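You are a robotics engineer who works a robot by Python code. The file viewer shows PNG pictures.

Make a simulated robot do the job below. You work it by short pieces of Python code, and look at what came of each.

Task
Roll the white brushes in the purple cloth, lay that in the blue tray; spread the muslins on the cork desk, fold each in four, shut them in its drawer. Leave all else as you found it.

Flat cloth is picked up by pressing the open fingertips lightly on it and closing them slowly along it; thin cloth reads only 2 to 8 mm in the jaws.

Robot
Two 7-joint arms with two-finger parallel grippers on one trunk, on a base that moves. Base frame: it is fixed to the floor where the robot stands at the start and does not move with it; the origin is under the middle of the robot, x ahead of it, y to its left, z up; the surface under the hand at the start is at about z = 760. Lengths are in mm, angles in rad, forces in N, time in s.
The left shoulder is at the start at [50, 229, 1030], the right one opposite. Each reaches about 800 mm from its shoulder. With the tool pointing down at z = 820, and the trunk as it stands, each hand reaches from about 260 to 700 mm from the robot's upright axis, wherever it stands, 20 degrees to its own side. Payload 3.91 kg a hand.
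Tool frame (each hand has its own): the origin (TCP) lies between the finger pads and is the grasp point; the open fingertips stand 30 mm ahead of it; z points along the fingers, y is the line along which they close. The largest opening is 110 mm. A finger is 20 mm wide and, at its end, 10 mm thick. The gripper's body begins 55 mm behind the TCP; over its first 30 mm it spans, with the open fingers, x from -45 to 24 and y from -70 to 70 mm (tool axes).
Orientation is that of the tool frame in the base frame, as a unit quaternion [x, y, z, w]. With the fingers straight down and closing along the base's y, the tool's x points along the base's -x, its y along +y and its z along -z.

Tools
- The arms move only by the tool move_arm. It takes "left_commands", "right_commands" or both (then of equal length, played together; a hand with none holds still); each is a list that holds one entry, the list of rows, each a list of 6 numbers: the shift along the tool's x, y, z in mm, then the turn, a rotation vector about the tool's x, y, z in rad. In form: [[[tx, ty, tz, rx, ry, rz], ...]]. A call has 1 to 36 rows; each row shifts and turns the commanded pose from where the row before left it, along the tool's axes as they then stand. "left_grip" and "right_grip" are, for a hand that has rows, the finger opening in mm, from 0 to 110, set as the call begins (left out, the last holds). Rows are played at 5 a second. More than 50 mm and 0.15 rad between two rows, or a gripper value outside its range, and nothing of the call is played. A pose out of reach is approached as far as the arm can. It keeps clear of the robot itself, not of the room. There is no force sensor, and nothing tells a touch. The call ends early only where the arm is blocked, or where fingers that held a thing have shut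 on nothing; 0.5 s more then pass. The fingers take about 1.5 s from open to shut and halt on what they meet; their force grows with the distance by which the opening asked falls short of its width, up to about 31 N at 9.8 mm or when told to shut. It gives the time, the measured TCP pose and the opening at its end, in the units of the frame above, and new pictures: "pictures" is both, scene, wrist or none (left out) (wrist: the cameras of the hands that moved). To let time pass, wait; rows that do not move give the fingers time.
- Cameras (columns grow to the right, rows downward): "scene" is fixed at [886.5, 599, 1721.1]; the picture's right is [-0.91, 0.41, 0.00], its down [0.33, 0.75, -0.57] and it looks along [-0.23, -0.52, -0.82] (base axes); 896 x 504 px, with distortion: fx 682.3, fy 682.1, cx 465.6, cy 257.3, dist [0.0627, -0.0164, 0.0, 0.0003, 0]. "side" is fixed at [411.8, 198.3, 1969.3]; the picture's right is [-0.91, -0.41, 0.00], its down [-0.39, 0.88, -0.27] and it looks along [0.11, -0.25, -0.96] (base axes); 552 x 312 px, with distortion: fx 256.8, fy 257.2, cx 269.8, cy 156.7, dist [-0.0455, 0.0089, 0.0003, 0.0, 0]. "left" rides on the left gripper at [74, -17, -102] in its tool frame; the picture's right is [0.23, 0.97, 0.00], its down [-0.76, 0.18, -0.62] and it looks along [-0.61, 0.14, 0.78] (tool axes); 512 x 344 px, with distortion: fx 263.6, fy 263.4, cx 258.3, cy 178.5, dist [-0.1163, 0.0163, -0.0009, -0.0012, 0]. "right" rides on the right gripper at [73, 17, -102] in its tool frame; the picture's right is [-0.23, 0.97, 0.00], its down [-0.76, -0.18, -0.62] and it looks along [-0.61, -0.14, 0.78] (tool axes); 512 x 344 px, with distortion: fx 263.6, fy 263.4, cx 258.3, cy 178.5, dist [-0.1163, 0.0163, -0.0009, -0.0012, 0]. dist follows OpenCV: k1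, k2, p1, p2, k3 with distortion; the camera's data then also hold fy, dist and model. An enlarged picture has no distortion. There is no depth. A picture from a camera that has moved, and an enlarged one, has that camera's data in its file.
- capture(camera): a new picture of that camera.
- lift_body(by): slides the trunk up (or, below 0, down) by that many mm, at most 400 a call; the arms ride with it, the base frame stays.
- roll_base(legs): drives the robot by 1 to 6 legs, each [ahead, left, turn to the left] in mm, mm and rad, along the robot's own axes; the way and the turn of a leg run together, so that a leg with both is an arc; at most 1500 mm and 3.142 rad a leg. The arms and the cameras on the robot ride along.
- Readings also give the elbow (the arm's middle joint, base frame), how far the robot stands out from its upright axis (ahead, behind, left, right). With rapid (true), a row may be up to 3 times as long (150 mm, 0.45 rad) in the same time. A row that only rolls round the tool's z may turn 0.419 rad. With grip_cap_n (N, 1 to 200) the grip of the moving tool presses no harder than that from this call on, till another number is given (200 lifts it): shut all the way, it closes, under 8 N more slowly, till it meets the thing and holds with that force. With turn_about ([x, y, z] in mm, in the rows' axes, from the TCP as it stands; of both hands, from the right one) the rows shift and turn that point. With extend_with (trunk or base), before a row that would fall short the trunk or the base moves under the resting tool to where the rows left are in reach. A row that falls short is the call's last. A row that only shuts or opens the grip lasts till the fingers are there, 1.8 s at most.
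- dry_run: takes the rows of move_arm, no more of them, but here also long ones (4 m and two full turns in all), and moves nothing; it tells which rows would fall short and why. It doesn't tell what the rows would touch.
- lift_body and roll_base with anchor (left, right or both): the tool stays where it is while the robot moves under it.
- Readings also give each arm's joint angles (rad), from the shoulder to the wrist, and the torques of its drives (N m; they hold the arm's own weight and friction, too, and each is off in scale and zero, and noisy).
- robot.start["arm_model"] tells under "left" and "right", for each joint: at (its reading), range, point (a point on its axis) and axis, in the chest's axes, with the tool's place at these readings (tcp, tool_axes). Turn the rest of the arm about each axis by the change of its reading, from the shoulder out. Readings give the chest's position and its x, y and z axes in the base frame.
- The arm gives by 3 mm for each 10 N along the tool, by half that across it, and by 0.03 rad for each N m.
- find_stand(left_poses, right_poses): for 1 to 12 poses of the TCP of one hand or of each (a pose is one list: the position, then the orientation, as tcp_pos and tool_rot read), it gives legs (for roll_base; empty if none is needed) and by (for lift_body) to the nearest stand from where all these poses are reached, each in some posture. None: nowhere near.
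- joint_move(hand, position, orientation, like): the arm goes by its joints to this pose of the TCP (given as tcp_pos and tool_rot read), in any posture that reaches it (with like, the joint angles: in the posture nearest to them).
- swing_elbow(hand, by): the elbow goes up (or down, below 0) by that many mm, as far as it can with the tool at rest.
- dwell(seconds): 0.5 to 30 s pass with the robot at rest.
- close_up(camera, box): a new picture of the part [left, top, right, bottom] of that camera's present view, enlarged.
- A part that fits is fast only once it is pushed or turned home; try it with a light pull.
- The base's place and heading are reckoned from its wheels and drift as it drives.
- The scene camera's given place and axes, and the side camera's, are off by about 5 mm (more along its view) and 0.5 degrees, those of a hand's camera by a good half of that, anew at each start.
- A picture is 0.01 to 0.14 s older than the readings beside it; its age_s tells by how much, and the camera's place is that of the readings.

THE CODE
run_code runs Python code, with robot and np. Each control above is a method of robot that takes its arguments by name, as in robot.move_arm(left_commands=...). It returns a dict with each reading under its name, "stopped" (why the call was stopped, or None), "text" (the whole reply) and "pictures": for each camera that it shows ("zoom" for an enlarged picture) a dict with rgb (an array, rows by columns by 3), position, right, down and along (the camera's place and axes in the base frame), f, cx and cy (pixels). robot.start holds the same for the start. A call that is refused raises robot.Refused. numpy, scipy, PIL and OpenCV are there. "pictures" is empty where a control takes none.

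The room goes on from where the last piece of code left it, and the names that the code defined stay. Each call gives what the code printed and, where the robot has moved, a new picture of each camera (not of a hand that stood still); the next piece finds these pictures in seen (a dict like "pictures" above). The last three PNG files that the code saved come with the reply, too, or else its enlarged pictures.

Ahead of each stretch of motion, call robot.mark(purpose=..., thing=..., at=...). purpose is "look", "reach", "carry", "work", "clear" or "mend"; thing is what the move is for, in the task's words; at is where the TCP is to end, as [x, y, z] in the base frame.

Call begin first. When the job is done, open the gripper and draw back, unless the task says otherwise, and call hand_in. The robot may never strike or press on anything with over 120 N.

Request:
begin()

```text
The code runs in /workdir/runs/start0.
time_s: 0.0
left_tcp_pos: [454.4, 383.0, 1019.1]
left_tool_rot: [0.001, 1.0, -0.002, 0.001]
left_gripper_width: 109.9
left_joint angles: [-0.496, 2.265, 0.559, 1.529, 2.175, -1.548, 0.311]
left_joint torques: [9.93, 6.96, 5.38, -2.99, 0.02, -0.04, -0.01]
left_elbow: [163.0, 459.9, 1203.9]
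right_tcp_pos: [502.0, -9.6, 965.7]
right_tool_rot: [0.003, 1.0, 0.0, 0.0]
right_gripper_width: 109.9
right_joint angles: [1.855, 0.176, -1.592, 1.251, -1.312, 1.684, -2.051]
right_joint torques: [18.09, 1.96, 8.77, -0.6, 0.05, 0.13, -0.28]
right_elbow: [346.2, -263.9, 1116.1]
trunk travel left (down, up): [-250.0, 253.0]
robot x, y, heading: [-1.3, 2.0, -0.001]
stands out: [550.0, 300.0, 530.0, 320.0]
chest position: [0.0, -0.0, 1030.2]
chest axes: [[1.0, 0.0, 0.0], [0.0, 1.0, 0.0], [0.0, 0.0, 1.0]]
at 0 s; pictures: scene, right, left, side
```

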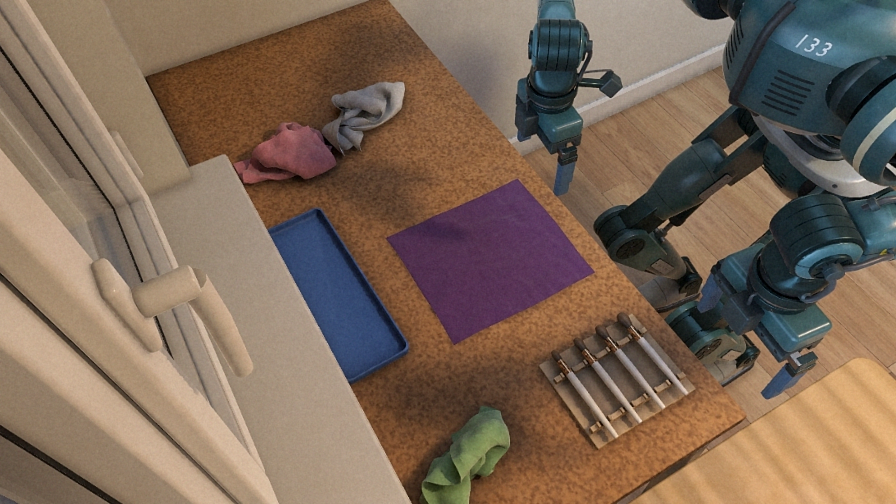

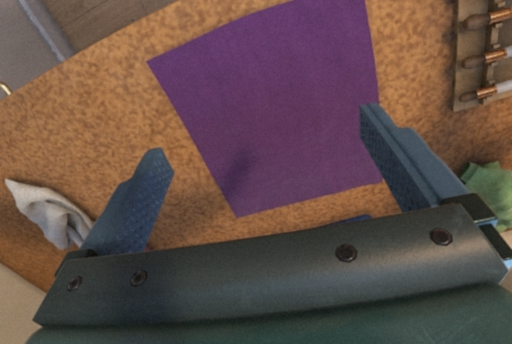

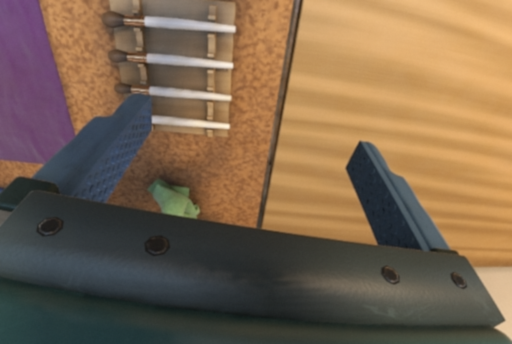

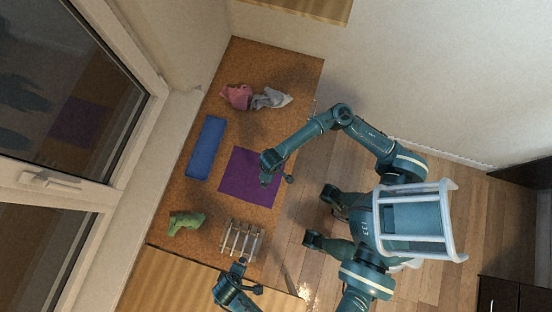

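```python
import numpy as np, cv2, json
from PIL import Image
print(robot.start.keys())
print(robot.start['arm_model'])
for k,v in robot.start['pictures'].items():
    print(k,{a:b for a,b in v.items() if a!='rgb'})
def save(p,name):
    Image.fromarray(p['rgb']).save(name)
z=robot.close_up(camera='side',box=[130,20,350,290])
print(z['text'])
save(z['pictures']['zoom'],'a.png')
z=robot.close_up(camera='scene',box=[500,280,760,480]);save(z['pictures']['zoom'],'b.png')
z=robot.close_up(camera='scene',box=[200,50,440,210]);save(z['pictures']['zoom'],'c.png')
print({a:b for a,b in z['pictures']['zoom'].items() if a!='rgb'})
```

```text
dict_keys(['stopped', 'text', 'time_s', 'left_tcp_pos', 'left_tool_rot', 'left_gripper_width', 'left_joint angles', 'left_joint torques', 'left_elbow', 'right_tcp_pos', 'right_tool_rot', 'right_gripper_width', 'right_joint angles', 'right_joint torques', 'right_elbow', 'trunk travel left (down, up)', 'robot x, y, heading', 'stands out', 'chest position', 'chest axes', 'pictures', 'arm_model'])
{'left': {'at': [-0.49567, 2.26579, 0.55938, 1.52873, 2.17451, -1.54741, 0.31067], 'range': [[-1.15192, 2.96706], [-0.40143, 2.56563], [-2.56563, 2.56563], [0.03491, 2.51327], [-2.86234, 2.86234], [-2.00713, 2.00713], [-3.00197, 3.00197]], 'point': [[50.0, 164.6, 0.0], [50.0, 229.0, 0.0], [78.3, 300.4, 52.4], [163.2, 460.3, 173.7], [259.8, 446.5, 183.0], [453.9, 383.8, 178.7], [454.0, 383.6, 123.7]], 'axis': [[0.0, -1.0, 0.0], [0.8796, 0.0, -0.4756], [-0.3046, -0.7681, -0.5633], [0.1571, 0.5427, -0.8251], [-0.9514, 0.3072, 0.0209], [-0.3072, -0.9516, 0.0036], [-0.0013, 0.0042, 1.0]], 'slides': [False, False, False, False, False, False, False], 'tcp': [454.2, 383.0, -11.3], 'tool_axes': [[-1.0, 0.0015, -0.0013], [0.0015, 1.0, -0.0042], [0.0013, -0.0042,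 -1.0]]}, 'right': {'at': [1.85494, 0.17698, -1.59174, 1.25158, -1.31319, 1.68512, -2.05041], 'range': [[-1.15192, 2.96706], [-0.40143, 2.56563], [-2.56563, 2.56563], [0.03491, 2.51327], [-2.86234, 2.86234], [-2.00713, 2.00713], [-3.00197, 3.00197]], 'point': [[50.0, -164.6, 0.0], [50.0, -229.0, 0.0], [137.9, -245.4, 25.7], [346.4, -263.9, 86.1], [407.7, -189.0, 102.1], [502.0, -9.7, 125.5], [502.0, -9.7, 70.5]], 'axis': [[0.0, -1.0, 0.0], [0.2803, 0.0, -0.9599], [0.9449, -0.1761, 0.2759], [-0.2767, 0.0206, 0.9607], [0.4626, 0.8792, 0.1143], [-0.885, 0.4656, 0.0003], [-0.0001, 0.0004, -1.0]], 'slides': [False, False, False, False, False, False, False], 'tcp': [502.0, -9.6, -64.5], 'tool_axes': [[-1.0, 0.0048, 0.0001], [0.0048, 1.0, 0.0004], [-0.0001, 0.0004, -1.0]]}}
scene {'position': array([ 886.5,  599. , 1721.1]), 'right': array([-0.9135,  0.4069,  0.    ]), 'down': array([ 0.3341,  0.7501, -0.5708]), 'along': array([-0.2323, -0.5214, -0.8211]), 'f': 682.3, 'cx': 465.6, 'cy': 257.3, 'fy': 682.1, 'dist': array([ 0.0627, -0.0164,  0.    ,  0.0003,  0.    ]), 'model': 'radial', 'age_s': 0.096}
right {'position': array([ 428.3,    8. , 1068.9]), 'right': array([2.315e-01, 9.728e-01, 3.000e-04]), 'down': array([ 0.7614, -0.1814,  0.6224]), 'along': array([ 0.6056, -0.1439, -0.7828]), 'f': 263.6, 'cx': 258.3, 'cy': 178.5, 'fy': 263.4, 'dist': array([-0.1163,  0.0163, -0.0009, -0.0012,  0.    ]), 'model': 'radial', 'age_s': 0.038}
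left {'position': array([ 379.7,  365.5, 1121.5]), 'right': array([-0.226 ,  0.9741, -0.0041]), 'down': array([0.7617, 0.1794, 0.6227]), 'along': array([ 0.6073,  0.1376, -0.7825]), 'f': 263.6, 'cx': 258.3, 'cy': 178.5, 'fy': 263.4, 'dist': array([-0.1163,  0.0163, -0.0009, -0.0012,  0.    ]), 'model': 'radial', 'age_s': 0.028}
side {'position': array([ 411.8,  198.3, 1969.3]), 'right': array([-0.9128, -0.4083,  0.    ]), 'down': array([-0.3929,  0.8784, -0.272 ]), 'along': array([ 0.111 , -0.2483, -0.9623]), 'f': 256.8, 'cx': 269.8, 'cy': 156.7, 'fy': 257.2, 'dist': array([-0.0455,  0.0089,  0.0003,  0.    ,  0.    ]), 'model': 'radial', 'age_s': 0.087}
1.14 times; it has an f, cx and cy of its own
{'position': array([ 886.5,  599. , 1721.1]), 'right': array([-0.9135,  0.4069,  0.    ]), 'down': array([ 0.3341,  0.7501, -0.5708]), 'along': array([-0.2323, -0.5214, -0.8211]), 'f': 2165.6, 'cx': 906.1, 'cy': 654.4, 'age_s': 0.096}
at 0 s; pictures: a.png, b.png, c.png
```

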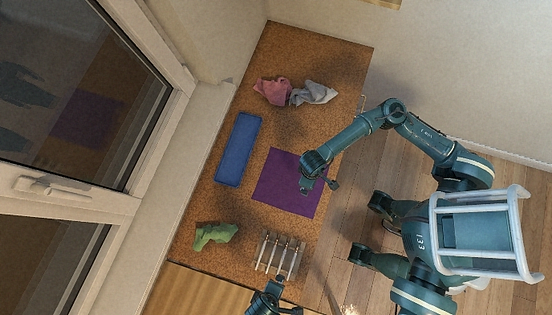

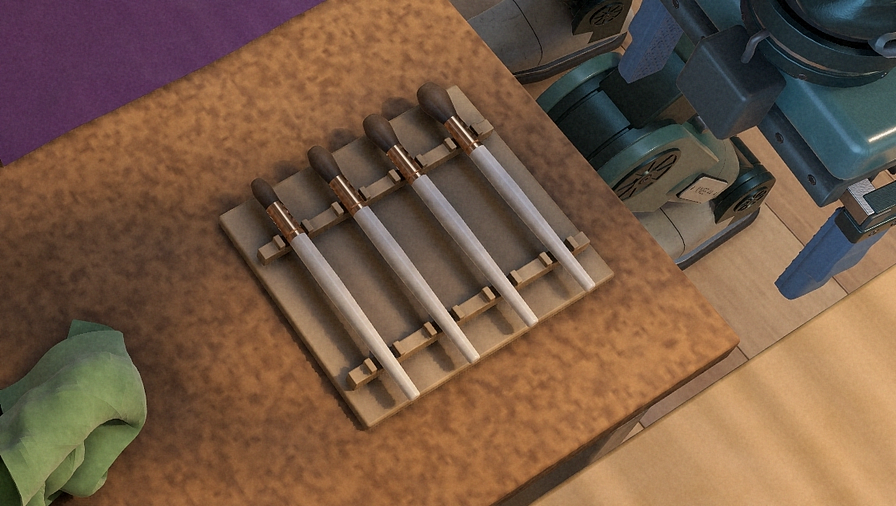

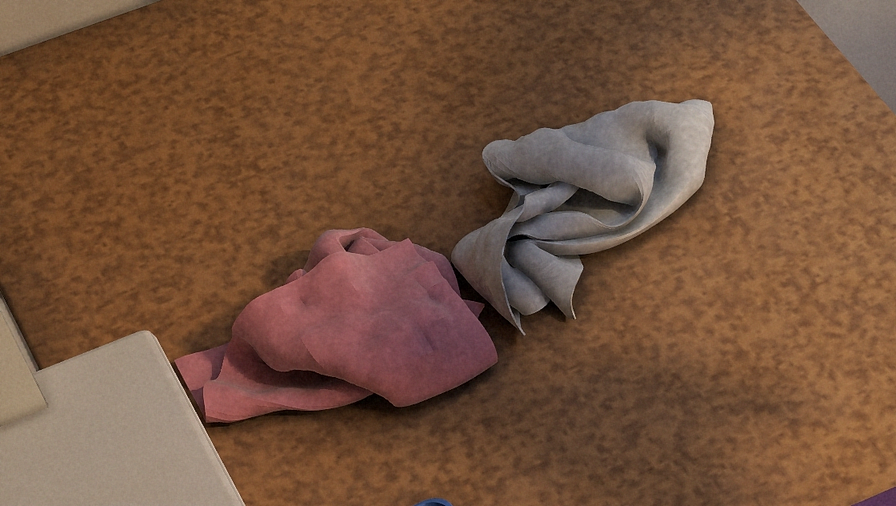

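```python
from scipy.spatial.transform import Rotation as Rot
from PIL import ImageDraw
def camK(p):
    return np.array([[p['f'],0,p['cx']],[0,p.get('fy',p['f']),p['cy']],[0,0,1.]]), np.array(p.get('dist',np.zeros(5)),float)
def camR(p): return np.array([p['right'],p['down'],p['along']],float)
def ray(p,u,v):
    K,d=camK(p)
    x=cv2.undistortPointsIter(np.array([[[u,v]]],float),K,d,None,None,(cv2.TERM_CRITERIA_COUNT|cv2.TERM_CRITERIA_EPS,50,1e-9))[0,0]
    r=camR(p).T@np.array([x[0],x[1],1.]); return r/np.linalg.norm(r)
def bp(p,u,v,z=760):
    r=ray(p,u,v); o=np.array(p['position'],float); return o+r*(z-o[2])/r[2]
def proj(p,P):
    P=np.atleast_2d(np.array(P,float)); K,d=camK(p)
    c=(P-np.array(p['position']))@camR(p).T
    x=c[:,0]/c[:,2]; y=c[:,1]/c[:,2]; r2=x*x+y*y
    k=1+d[0]*r2+d[1]*r2**2+d[4]*r2**3
    xd=x*k+2*d[2]*x*y+d[3]*(r2+2*x*x); yd=y*k+d[2]*(r2+2*y*y)+2*d[3]*x*y
    uv=np.stack([K[0,0]*xd+K[0,2],K[1,1]*yd+K[1,2]],1)
    uv[(c[:,2]<=1)|(r2>3.5)]=-1e4
    return uv
def tri(obs):
    A=np.zeros((3,3));b=np.zeros(3)
    for p,u,v in obs:
        r=ray(p,u,v);M=np.eye(3)-np.outer(r,r);A+=M;b+=M@np.array(p['position'])
    X=np.linalg.solve(A,b)
    return X,[np.round(proj(p,X)[0]-[u,v],1) for p,u,v in obs]
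def ortho(p,x0,x1,y0,y1,z=760,s=1.0,name=None,grid=50):
    # picture: up=+x, left=+y
    W=int((y1-y0)*s);H=int((x1-x0)*s)
    yy=y1-(np.arange(W)+.5)/s; xx=x1-(np.arange(H)+.5)/s
    Y,X=np.meshgrid(yy,xx)
    uv=proj(p,np.stack([X.ravel(),Y.ravel(),np.full(X.size,z)],1)).astype(np.float32)
    im=cv2.remap(np.ascontiguousarray(p['rgb']),uv[:,0].reshape(H,W),uv[:,1].reshape(H,W),cv2.INTER_CUBIC)
    if name:
        I=Image.fromarray(im).convert('RGB');D=ImageDraw.Draw(I,'RGBA')
        if grid:
            for x in range(int(np.ceil(x0/grid))*grid,int(x1)+1,grid):
                D.line([(0,(x1-x)*s),(W,(x1-x)*s)],fill=(255,255,255,60));D.text((2,(x1-x)*s-11),str(x),fill=(255,255,0,255))
            for y in range(int(np.ceil(y0/grid))*grid,int(y1)+1,grid):
                D.line([((y1-y)*s,0),((y1-y)*s,H)],fill=(255,255,255,60));D.text(((y1-y)*s+2,2),str(y),fill=(0,255,255,255))
        I.save(name)
    return im
S0=robot.start['pictures']
ortho(S0['scene'],300,950,-750,500,s=1.0,name='a.png')
ortho(S0['side'],300,950,-750,500,s=1.0,name='b.png')
z=robot.close_up(camera='side',box=[280,70,372,140]);save(z['pictures']['zoom'],'c.png')
```

```text
at 0 s; pictures: a.png, b.png, c.png
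```

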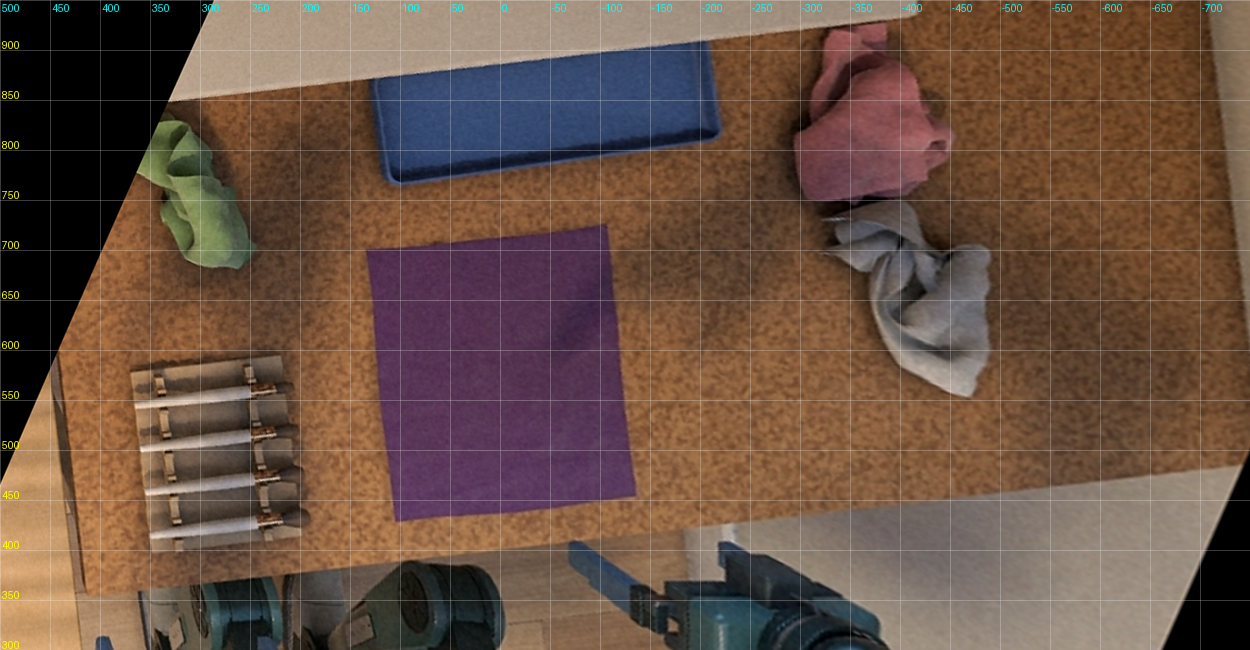

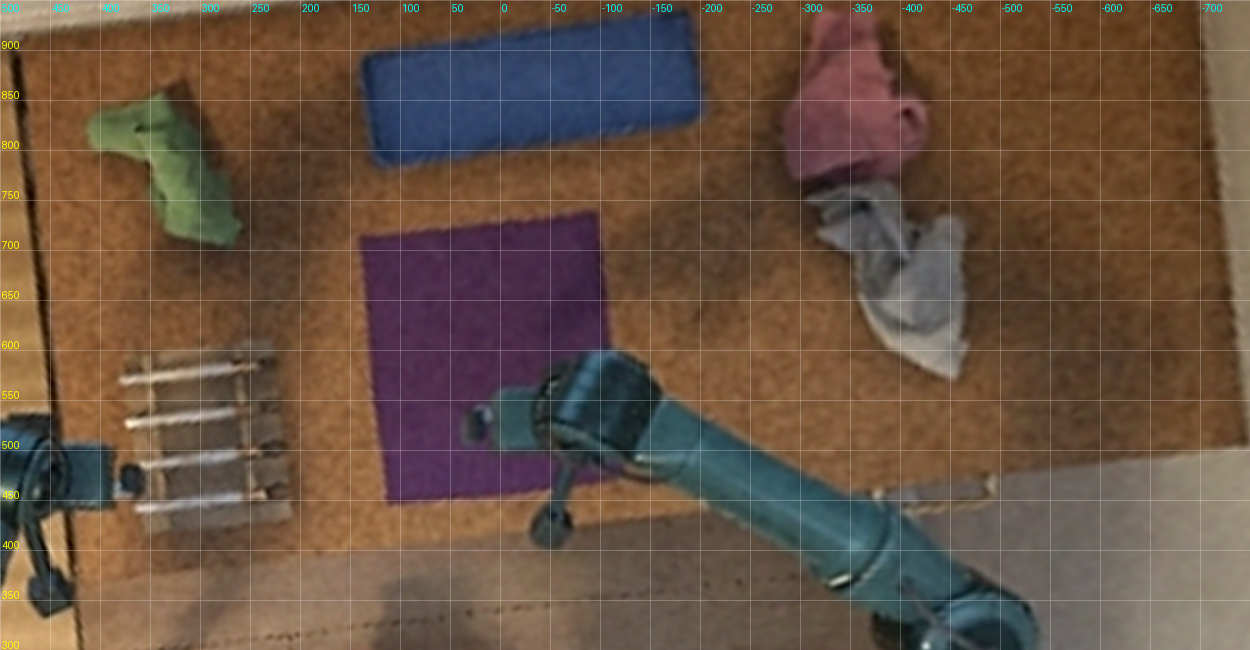

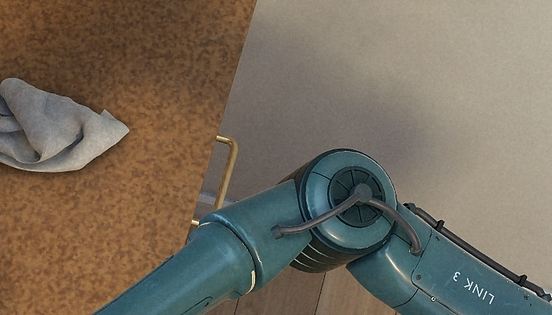

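```python
ortho(S0['right'],350,850,-500,400,s=1.2,name='a.png')
ortho(S0['left'],350,850,0,600,s=1.5,name='b.png')
z=robot.close_up(camera='right',box=[0,0,180,130]);save(z['pictures']['zoom'],'c.png'); ZR=z['pictures']['zoom']
```

```text
at 0 s; pictures: a.png, b.png, c.png
```

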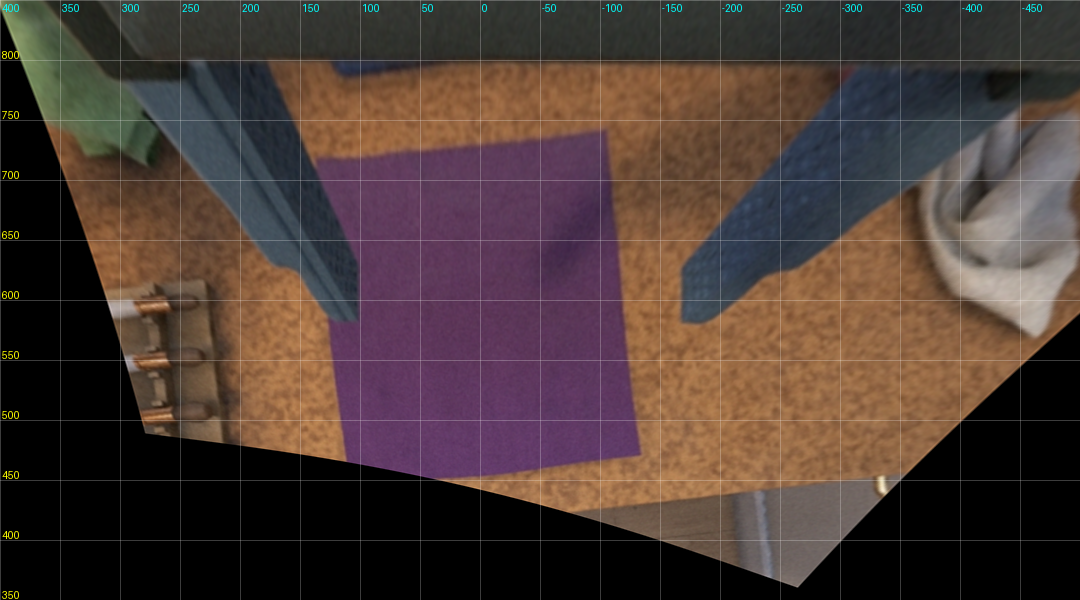

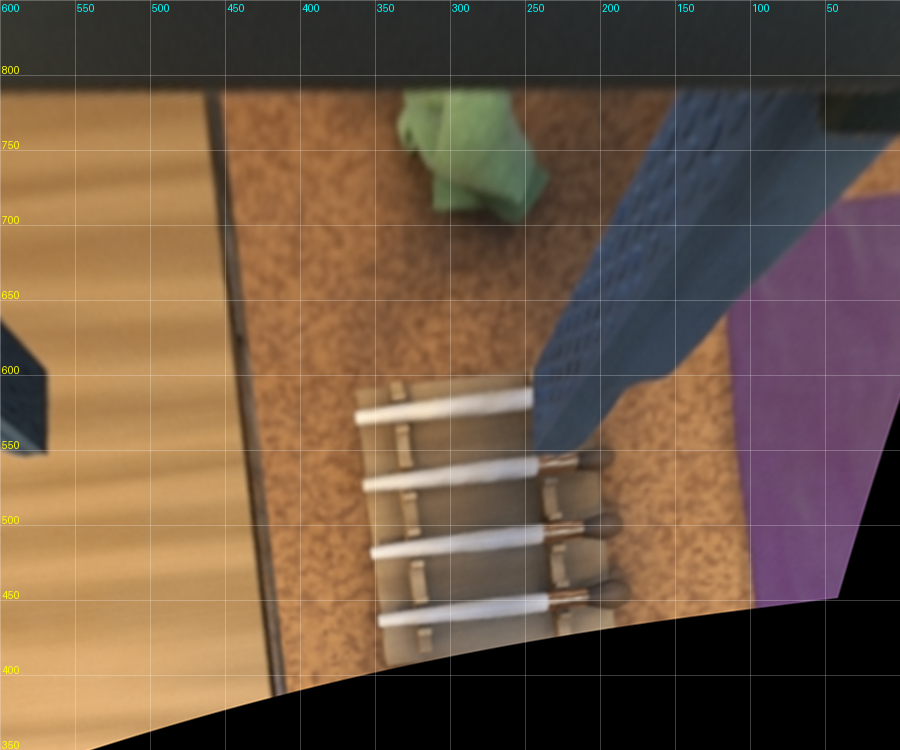

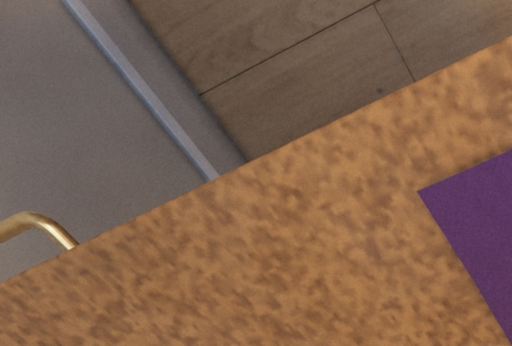

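```python
z=robot.close_up(camera='side',box=[140,180,280,280]);save(z['pictures']['zoom'],'a.png');ZS1=z['pictures']['zoom']
z=robot.close_up(camera='side',box=[150,70,310,190]);save(z['pictures']['zoom'],'b.png');ZS2=z['pictures']['zoom']
z=robot.close_up(camera='scene',box=[380,380,600,504]);save(z['pictures']['zoom'],'c.png');ZC1=z['pictures']['zoom']
```

```text
at 0 s; pictures: a.png, b.png, c.png
```

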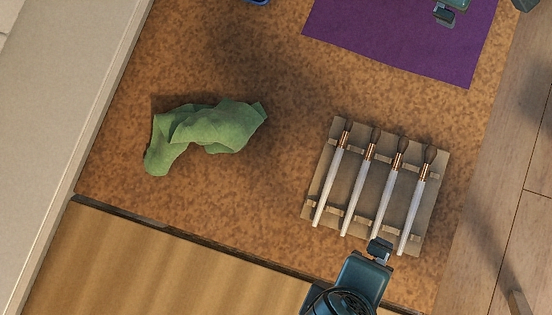

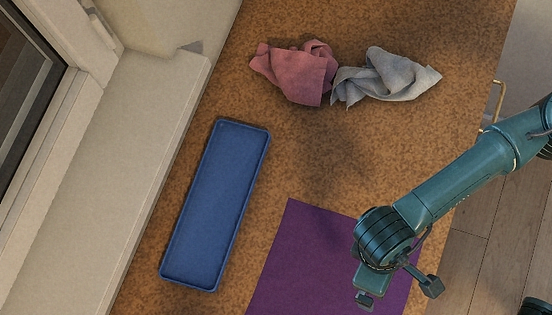

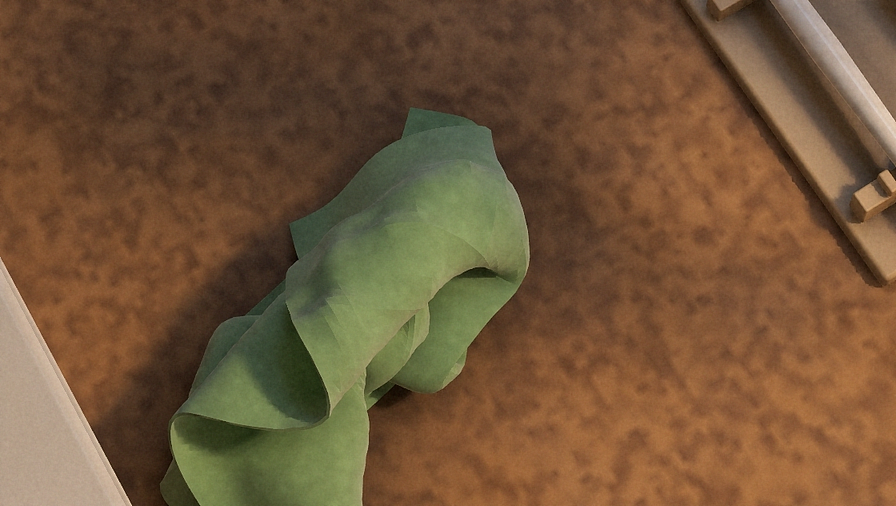

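```python
def tiles(cam,box,zoom):
    W,H={'scene':(896,504),'side':(552,312),'left':(512,344),'right':(512,344)}[cam]
    w,h=W/zoom,H/zoom
    l,t,r,b=max(box[0],0),max(box[1],0),min(box[2],W),min(box[3],H)
    nx=max(1,int(np.ceil((r-l)/(w*.85))));ny=max(1,int(np.ceil((b-t)/(h*.85))))
    out=[]
    for i in range(nx):
        for j in range(ny):
            cx=l+(i+.5)*(r-l)/nx; cy=t+(j+.5)*(b-t)/ny
            cx=min(max(cx,w/2),W-w/2);cy=min(max(cy,h/2),H-h/2)
            bx=[int(cx-w/2),int(cy-h/2),int(cx+w/2),int(cy+h/2)]
            out.append(robot.close_up(camera=cam,box=bx)['pictures']['zoom'])
    return out
def mosaic(ts,x0,x1,y0,y1,z=760,s=1.0,name=None,grid=50):
    W=int((y1-y0)*s);H=int((x1-x0)*s)
    yy=y1-(np.arange(W)+.5)/s; xx=x1-(np.arange(H)+.5)/s
    Y,X=np.meshgrid(yy,xx); P=np.stack([X.ravel(),Y.ravel(),np.full(X.size,z)],1)
    out=np.zeros((H,W,3),np.uint8);best=np.zeros((H,W))
    for p in ts:
        uv=proj(p,P).astype(np.float32);h,w=p['rgb'].shape[:2]
        u=uv[:,0].reshape(H,W);v=uv[:,1].reshape(H,W)
        sc=np.minimum(np.minimum(u,w-1-u),np.minimum(v,h-1-v))
        m=sc>best
        if m.any():
            im=cv2.remap(np.ascontiguousarray(p['rgb']),u,v,cv2.INTER_LINEAR)
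            out[m]=im[m];best[m]=sc[m]
    if name: gridsave(out,x0,x1,y0,y1,s,name,grid)
    return out
def gridsave(im,x0,x1,y0,y1,s,name,grid=50):
    H,W=im.shape[:2]
    I=Image.fromarray(im).convert('RGB');D=ImageDraw.Draw(I,'RGBA')
    if grid:
        for x in range(int(np.ceil(x0/grid))*grid,int(x1)+1,grid):
            D.line([(0,(x1-x)*s),(W,(x1-x)*s)],fill=(255,255,255,50));D.text((2,(x1-x)*s-11),str(x),fill=(255,255,0,255))
        for y in range(int(np.ceil(y0/grid))*grid,int(y1)+1,grid):
            D.line([((y1-y)*s,0),((y1-y)*s,H)],fill=(255,255,255,50));D.text(((y1-y)*s+2,2),str(y),fill=(0,255,255,255))
    I.save(name)
import time
t=time.time()
T0={'scene':tiles('scene',[140,0,760,504],2.5),'side':tiles('side',[140,30,330,290],5),'right':tiles('right',[0,0,512,260],2),'left':tiles('left',[0,0,320,240],2)}
print(time.time()-t,{k:len(v) for k,v in T0.items()})
M0={k:mosaic(v,350,1050,-760,500,z=765,s=1.0) for k,v in T0.items()}
gridsave(M0['side'],350,1050,-760,500,1,'a.png');gridsave(M0['scene'],350,1050,-760,500,1,'b.png');gridsave(M0['right'],350,1050,-760,500,1,'c.png')
```

```text
10.67922854423523 {'scene': 9, 'side': 15, 'right': 6, 'left': 4}
at 0 s; pictures: a.png, b.png, c.png
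```

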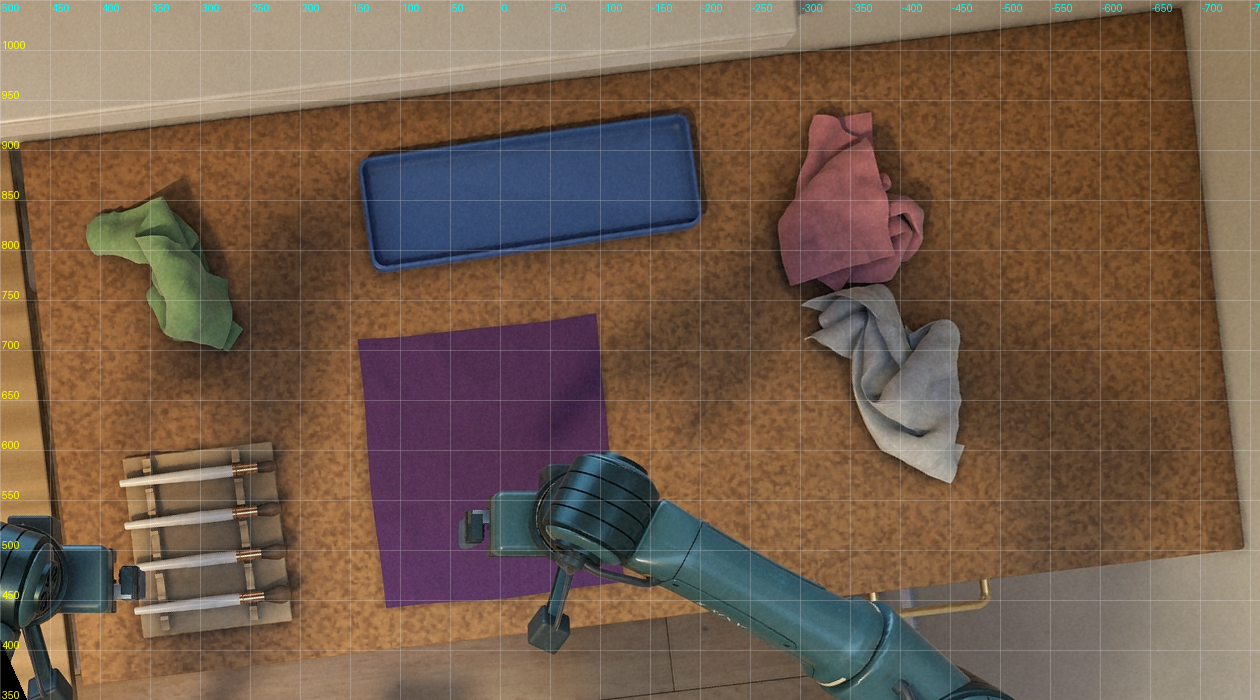

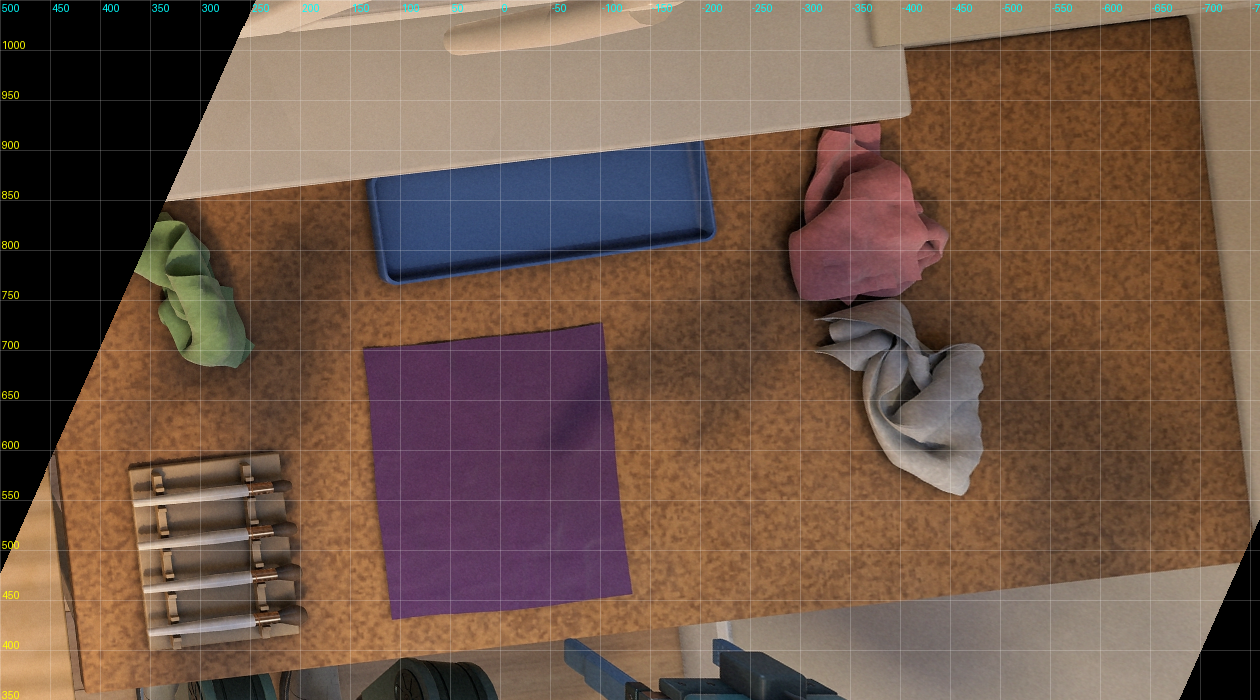

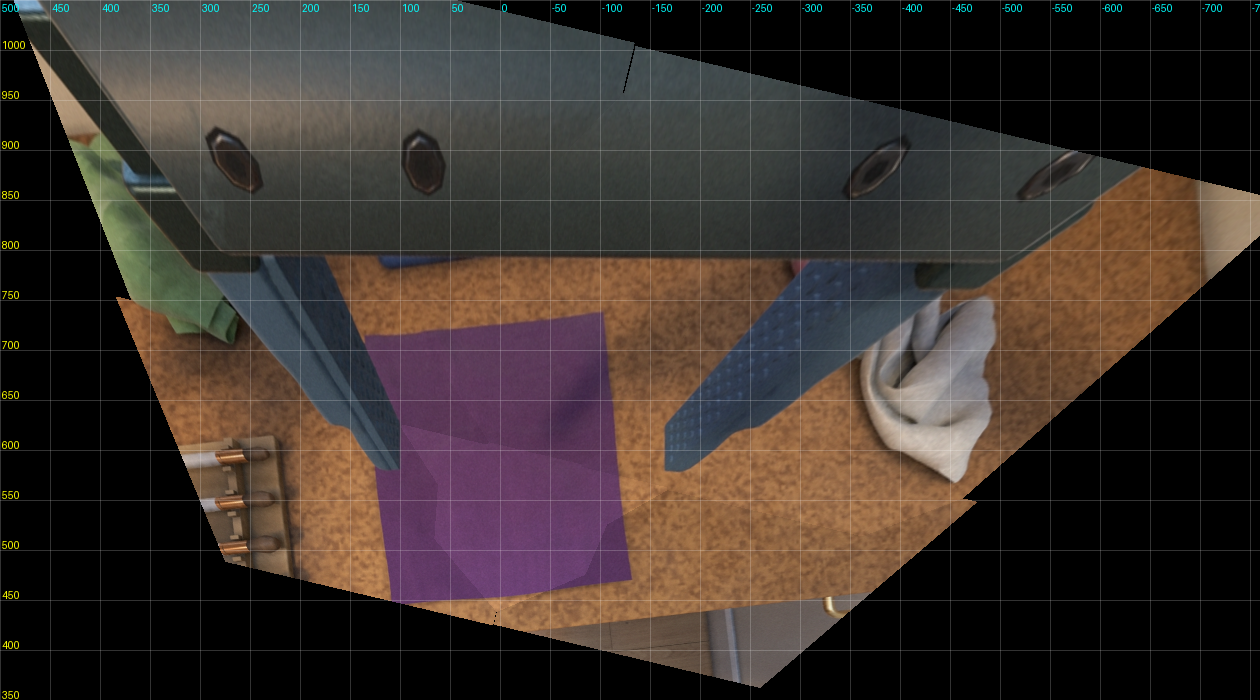

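```python
from scipy.optimize import least_squares
def hp(im):
    g=cv2.cvtColor(im,cv2.COLOR_RGB2GRAY).astype(np.float32)
    g=np.log(g+10)
    return cv2.GaussianBlur(g,(0,0),1.3)-cv2.GaussianBlur(g,(0,0),6)
def corkmask(im):
    h=cv2.cvtColor(cv2.GaussianBlur(im,(0,0),1.5),cv2.COLOR_RGB2HSV)
    return (h[...,0]>7)&(h[...,0]<19)&(h[...,1]>110)&(h[...,2]>35)
def match(A,B,x1,y1,s=1,half=22,srch=28,step=24,thr=.5):
    a=hp(A);b=hp(B);ma=corkmask(A);mb=corkmask(B);H,W=a.shape;out=[]
    for r in range(half+srch,H-half-srch,step):
        for c in range(half+srch,W-half-srch,step):
            if ma[r-half:r+half,c-half:c+half].mean()<.97 or not mb[r,c]:continue
            R=cv2.matchTemplate(b[r-half-srch:r+half+srch,c-half-srch:c+half+srch],a[r-half:r+half,c-half:c+half],cv2.TM_CCOEFF_NORMED)
            _,m,_,(i,j)=cv2.minMaxLoc(R)
            if m<thr or i in(0,2*srch) or j in(0,2*srch):continue
            di=.5*(R[j,i-1]-R[j,i+1])/(R[j,i-1]-2*m+R[j,i+1]);dj=.5*(R[j-1,i]-R[j+1,i])/(R[j-1,i]-2*m+R[j+1,i])
            out.append([x1-r/s,y1-c/s,x1-(r+j+dj-srch)/s,y1-(c+i+di-srch)/s,m])
    return np.array(out)
pairs={}
for a,b in [('scene','side'),('right','side'),('right','scene'),('left','side'),('left','scene')]:
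    m=match(M0[a],M0[b],1050,500);pairs[a,b]=m
    print(a,b,len(m),np.median(m[:,2:4]-m[:,:2],0).round(1),np.std(m[:,2:4]-m[:,:2],0).round(1))
cams=['scene','side','right','left']
sig={'scene':(5,.0087),'side':(5,.0087),'right':(4,.006),'left':(4,.006)}
def hit(c,par,xy,z,z0=765):
    o=np.array(S0[c]['position'],float)
    d=np.c_[xy,np.full(len(xy),z0)]-o
    d=Rot.from_rotvec(par[3:]).apply(d);o=o+par[:3]
    return (o+d*((z-o[2])/d[:,2])[:,None])[:,:2]
def res(x):
    P={c:x[6*i:6*i+6] for i,c in enumerate(cams)};z=x[-1];r=[]
    for (a,b),m in pairs.items():
        e=(hit(a,P[a],m[:,:2],z)-hit(b,P[b],m[:,2:4],z)).ravel()
        e=e/np.sqrt(1+np.abs(e)/.7)
        r.append(e/1.0)
    for c in cams:r+= [P[c][:3]/sig[c][0],P[c][3:]/sig[c][1]]
    r.append([(z-760)/15])
    return np.concatenate(r)
sol=least_squares(res,np.r_[np.zeros(24),765],x_scale=np.r_[np.tile([1,1,1,.001,.001,.001],4),1])
print(sol.x[:24].reshape(4,6).round(4),sol.x[-1]);print(np.median(np.abs(sol.fun)))
print(np.sqrt(np.diag(np.linalg.inv(sol.jac.T@sol.jac))).round(4))
```

```text
scene side 406 [9.8 7.5] [1.7 2. ]
right side 107 [-0.3  5.7] [3.  3.4]
right scene 124 [-10.9  -1.3] [2.4 4.4]
left side 45 [ 6.9 13.7] [0.5 0.4]
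left scene 40 [-1.7  9.2] [2.1 2.2]
[[-7.1680e-01 -4.0373e+00 -2.6720e-01  1.4000e-03 -7.2000e-03  2.8000e-03]
 [ 8.7000e-03 -3.1486e+00  2.4130e-01 -3.4000e-03  9.0000e-04 -6.0000e-04]
 [-4.6824e+00  1.3180e+00 -4.5830e-01 -5.7000e-03 -3.9000e-03  1.7000e-03]
 [ 5.1355e+00  3.2810e+00  1.9910e-01  6.2000e-03 -0.0000e+00  3.4000e-03]] 763.9383004142228
0.08050703340482758
[3.0677e+00 3.0077e+00 2.8247e+00 1.1000e-03 7.0000e-04 3.2000e-03
 2.6561e+00 2.6254e+00 3.5452e+00 1.5000e-03 1.5000e-03 3.2000e-03
 2.4505e+00 2.6179e+00 2.6514e+00 5.0000e-04 1.0000e-03 3.2000e-03
 2.4098e+00 2.5251e+00 2.5341e+00 3.4000e-03 2.8000e-03 3.3000e-03
 3.6180e+00]
at 0 s; pictures: none, as the robot has not moved
```

```python
COR={c:sol.x[6*i:6*i+6].copy() for i,c in enumerate(cams)}
ZD=764.
def fix(p,c):
    if c not in('scene','side'): return p
    q=dict(p);R=Rot.from_rotvec(COR[c][3:])
    q['position']=np.array(S0[c]['position'],float)+COR[c][:3]
    for k in('right','down','along'): q[k]=R.apply(np.array(S0[c][k],float))
    return q
def zoom(c,box,name=None):
    p=fix(robot.close_up(camera=c,box=[int(b) for b in box])['pictures']['zoom'],c)
    if name: save(p,name)
    return p
SC=fix(S0['scene'],'scene');SD=fix(S0['side'],'side')
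Z1=zoom('scene',[530,305,710,455],'a.png')
Z2=zoom('side',[200,210,292,268]);Image.fromarray(Z2['rgb']).resize((1104,int(Z2['rgb'].shape[0]*2)),Image.LANCZOS).save('b.png')
Z3=zoom('side',[270,0,552,312]);Image.fromarray(Z3['rgb']).resize((1104,int(Z3['rgb'].shape[0]*2)),Image.LANCZOS).save('c.png')
```

```text
at 0 s; pictures: a.png, b.png, c.png
```

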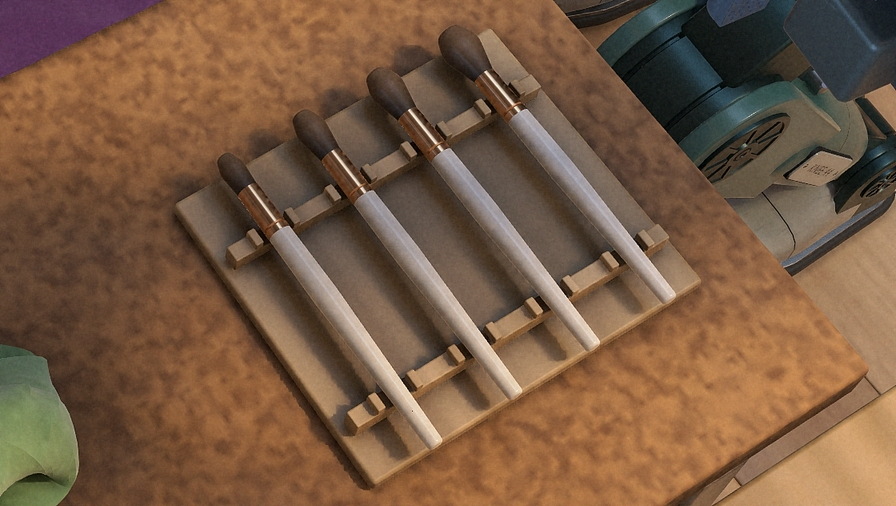

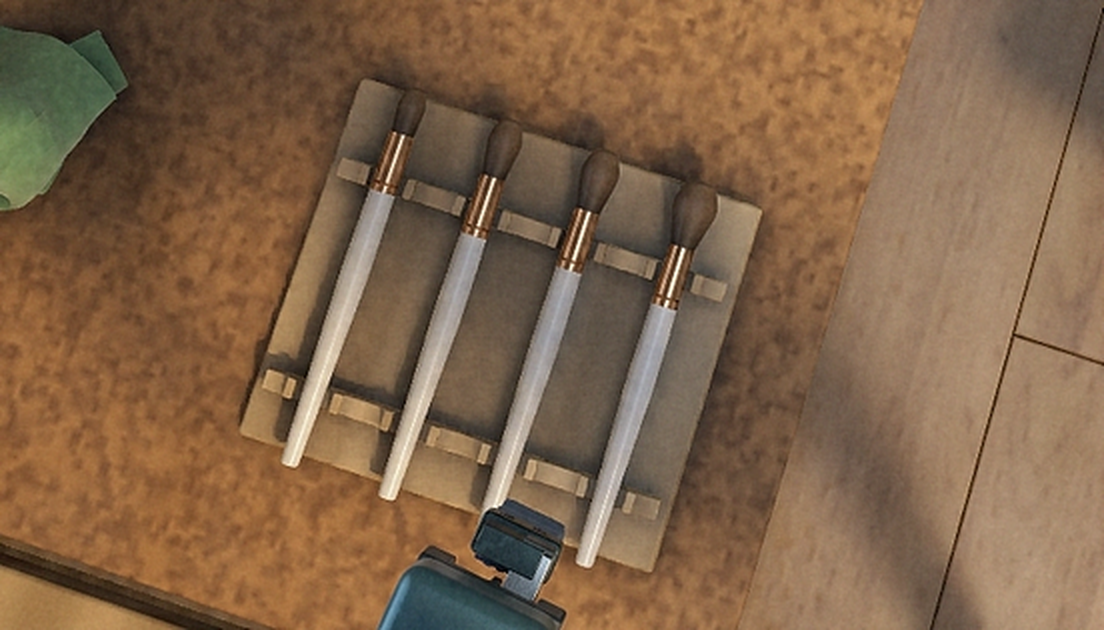

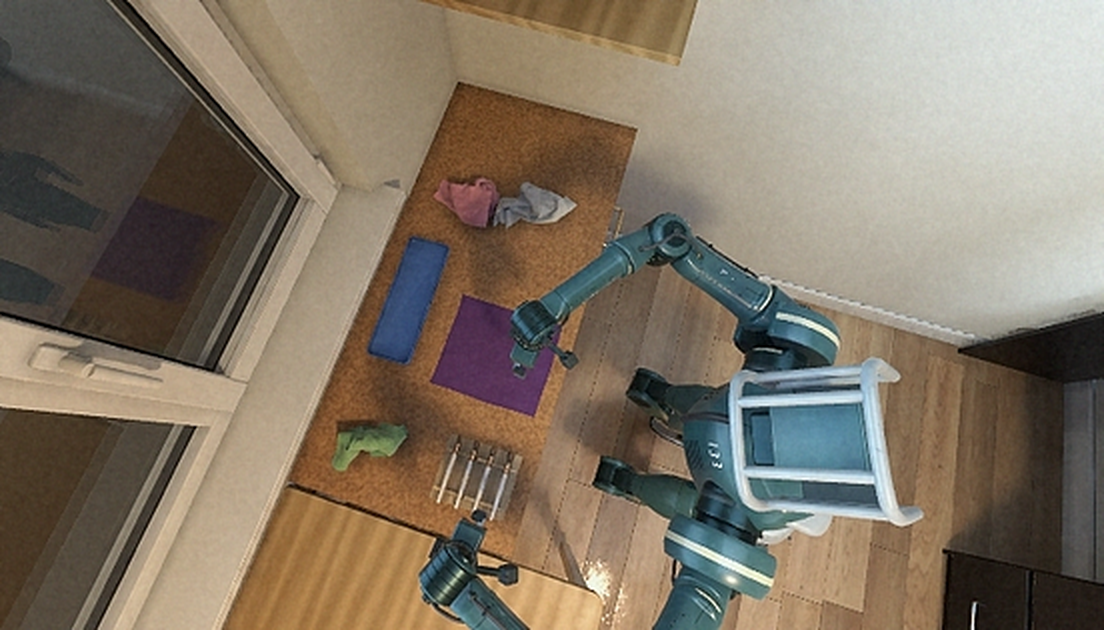

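```python
np.set_printoptions(precision=1,suppress=True,linewidth=160)
a_end=[(434,441),(514,393),(592,343),(667,297)]; b_end=[(290,461),(388,495),None,(585,562)]
a_fer=[(280,232),(365,196),(442,154),(519,115)]; b_fer=[(382,191),(474,236),(568,269),(664,307)]
a_tip=[(224,158),(302,116),(377,74),(449,32)]; b_tip=[(415,93),(509,125),(605,154),(700,186)]
for nm,A,B in(('end',a_end,b_end),('fer',a_fer,b_fer),('tip',a_tip,b_tip)):
    for a,b in zip(A,B):
        if b: print(nm,*tri([(Z1,*a),(Z2,b[0]/2,b[1]/2)]))
print('rack',*tri([(Z1,174,207),(Z2,363/2,80/2)]),*tri([(Z1,701,281),(Z2,654/2,571/2)]))
print('sill corner',*tri([(SC,226,155),(SD,201,89)]))
T0c={k:[fix(p,k) for p in v] for k,v in T0.items()}
mosaic(T0c['side'],350,1050,-760,500,z=ZD,s=1,name='a.png');
mosaic(T0c['scene'],380,760,-170,420,z=ZD,s=2,name='b.png');
for uv in [(340,29),(355,0),(240,5)]:
    print('shelf',[bp(SD,*uv,z=z) for z in(1200,1400,1500)])
print('table corner',bp(SD,301,300,750))
print('dark',bp(SD,480,175,0),bp(SD,474,276,800))
print('knees',bp(SD,318,193,300),bp(SD,298,238,300), *tri([(SC,600,232),(SD,320,195)]))
```

```text
end [562.1 367.8 787.9] [array([0.5, 0.2]), array([ 0.1, -0.2])]
end [520.2 363.3 786.9] [array([0.7, 0.2]), array([ 0. , -0.3])]
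end [436.8 353.4 787.1] [array([1.3, 0.4]), array([-0. , -0.6])]
fer [575.  258.5 787.6] [array([-0.2, -0.2]), array([0.1, 0.2])]
fer [532.3 258.9 788.1] [array([0.3, 0. ]), array([ 0.1, -0.1])]
fer [490.9 255.  788.8] [array([-0.3, -0.2]), array([0.1, 0.2])]
fer [448.7 252.2 788.3] [array([ 0.2, -0. ]), array([ 0.1, -0. ])]
tip [580.3 217.  787.9] [array([0.7, 0.2]), array([ 0. , -0.3])]
tip [538.4 212.8 788.4] [array([0.3, 0. ]), array([ 0.1, -0.1])]
tip [496.6 207.3 787.8] [array([-0.4, -0.3]), array([0.2, 0.3])]
tip [455.2 202.5 788.9] [array([0.5, 0.1]), array([ 0. , -0.2])]
rack [605.8 221.6 768. ] [array([0.8, 0.3]), array([-0. , -0.4])] [409.9 347.9 767.9] [array([0.4, 0.1]), array([ 0. , -0.2])]
sill corner [ 937.3 -232.5  940.2] [array([-4.6, -2.5]), array([0.8, 1.6])]
shelf [array([ 462.9, -559.7, 1200. ]), array([ 449.6, -363.5, 1400. ]), array([ 443. , -265.4, 1500. ])]
shelf [array([ 455.6, -716.9, 1200. ]), array([ 444.3, -479.8, 1400. ]), array([ 438.6, -361.3, 1500. ])]
shelf [array([ 849.2, -509.3, 1200. ]), array([ 735.5, -326.2, 1400. ]), array([ 678.7, -234.7, 1500. ])]
table corner [166.8 407.1 750. ]
dark [-970.1 -872.1    0. ] [-477.2   17.2  800. ]
knees [ 215.9 -145.7  300. ] [228.  166.8 300. ] [ 234.5 -113.3  487. ] [array([7.1, 2.4]), array([-1.1, -2.7])]
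at 0 s; pictures: a.png, b.png
```

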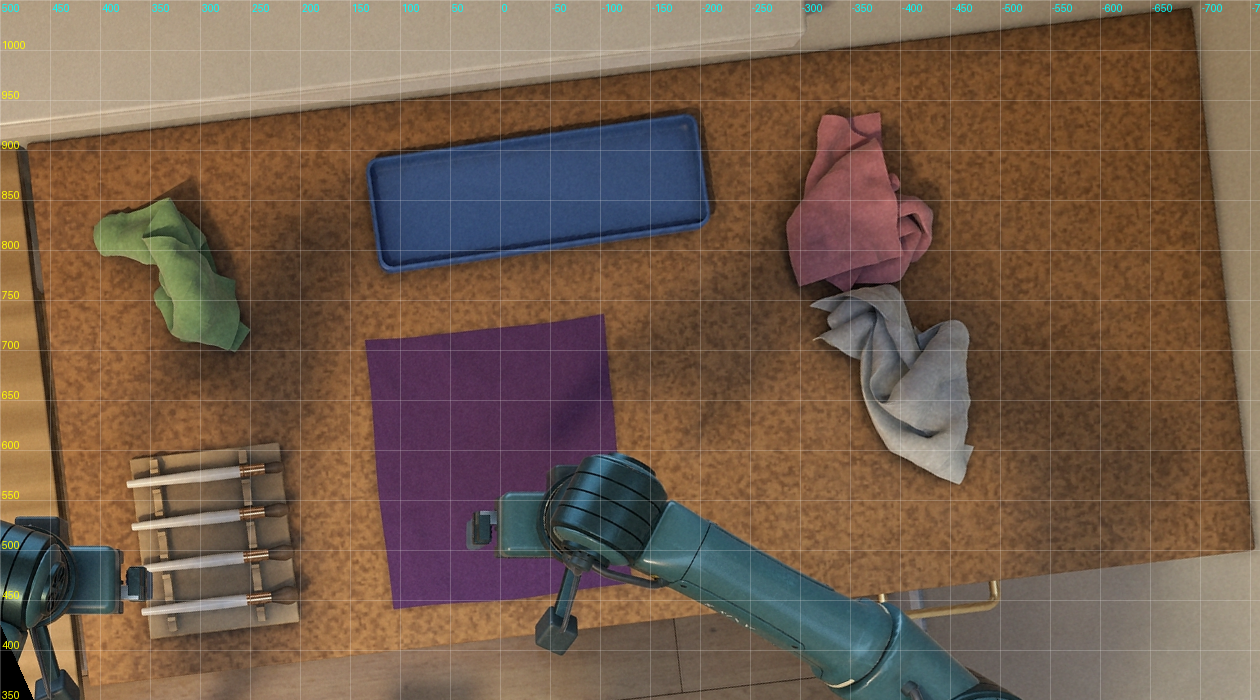

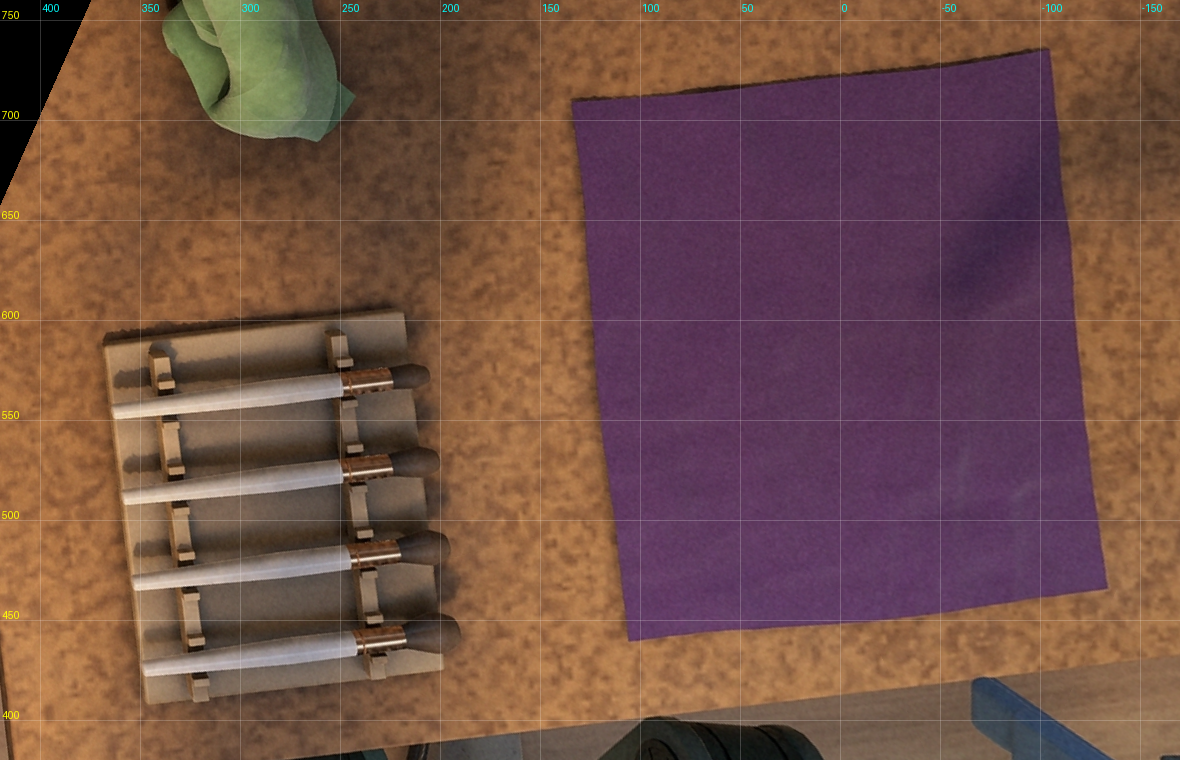

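```python
Z4=zoom('scene',[560,120,896,420],'a.png')
Z5=zoom('side',[270,170,400,270]);Image.fromarray(Z5['rgb']).resize((1104,int(Z5['rgb'].shape[0]*2)),Image.LANCZOS).save('b.png')
Z6=zoom('side',[200,0,380,100]);Image.fromarray(Z6['rgb']).resize((1104,int(Z6['rgb'].shape[0]*2)),Image.LANCZOS).save('c.png')
```

```text
at 0 s; pictures: a.png, b.png, c.png
```

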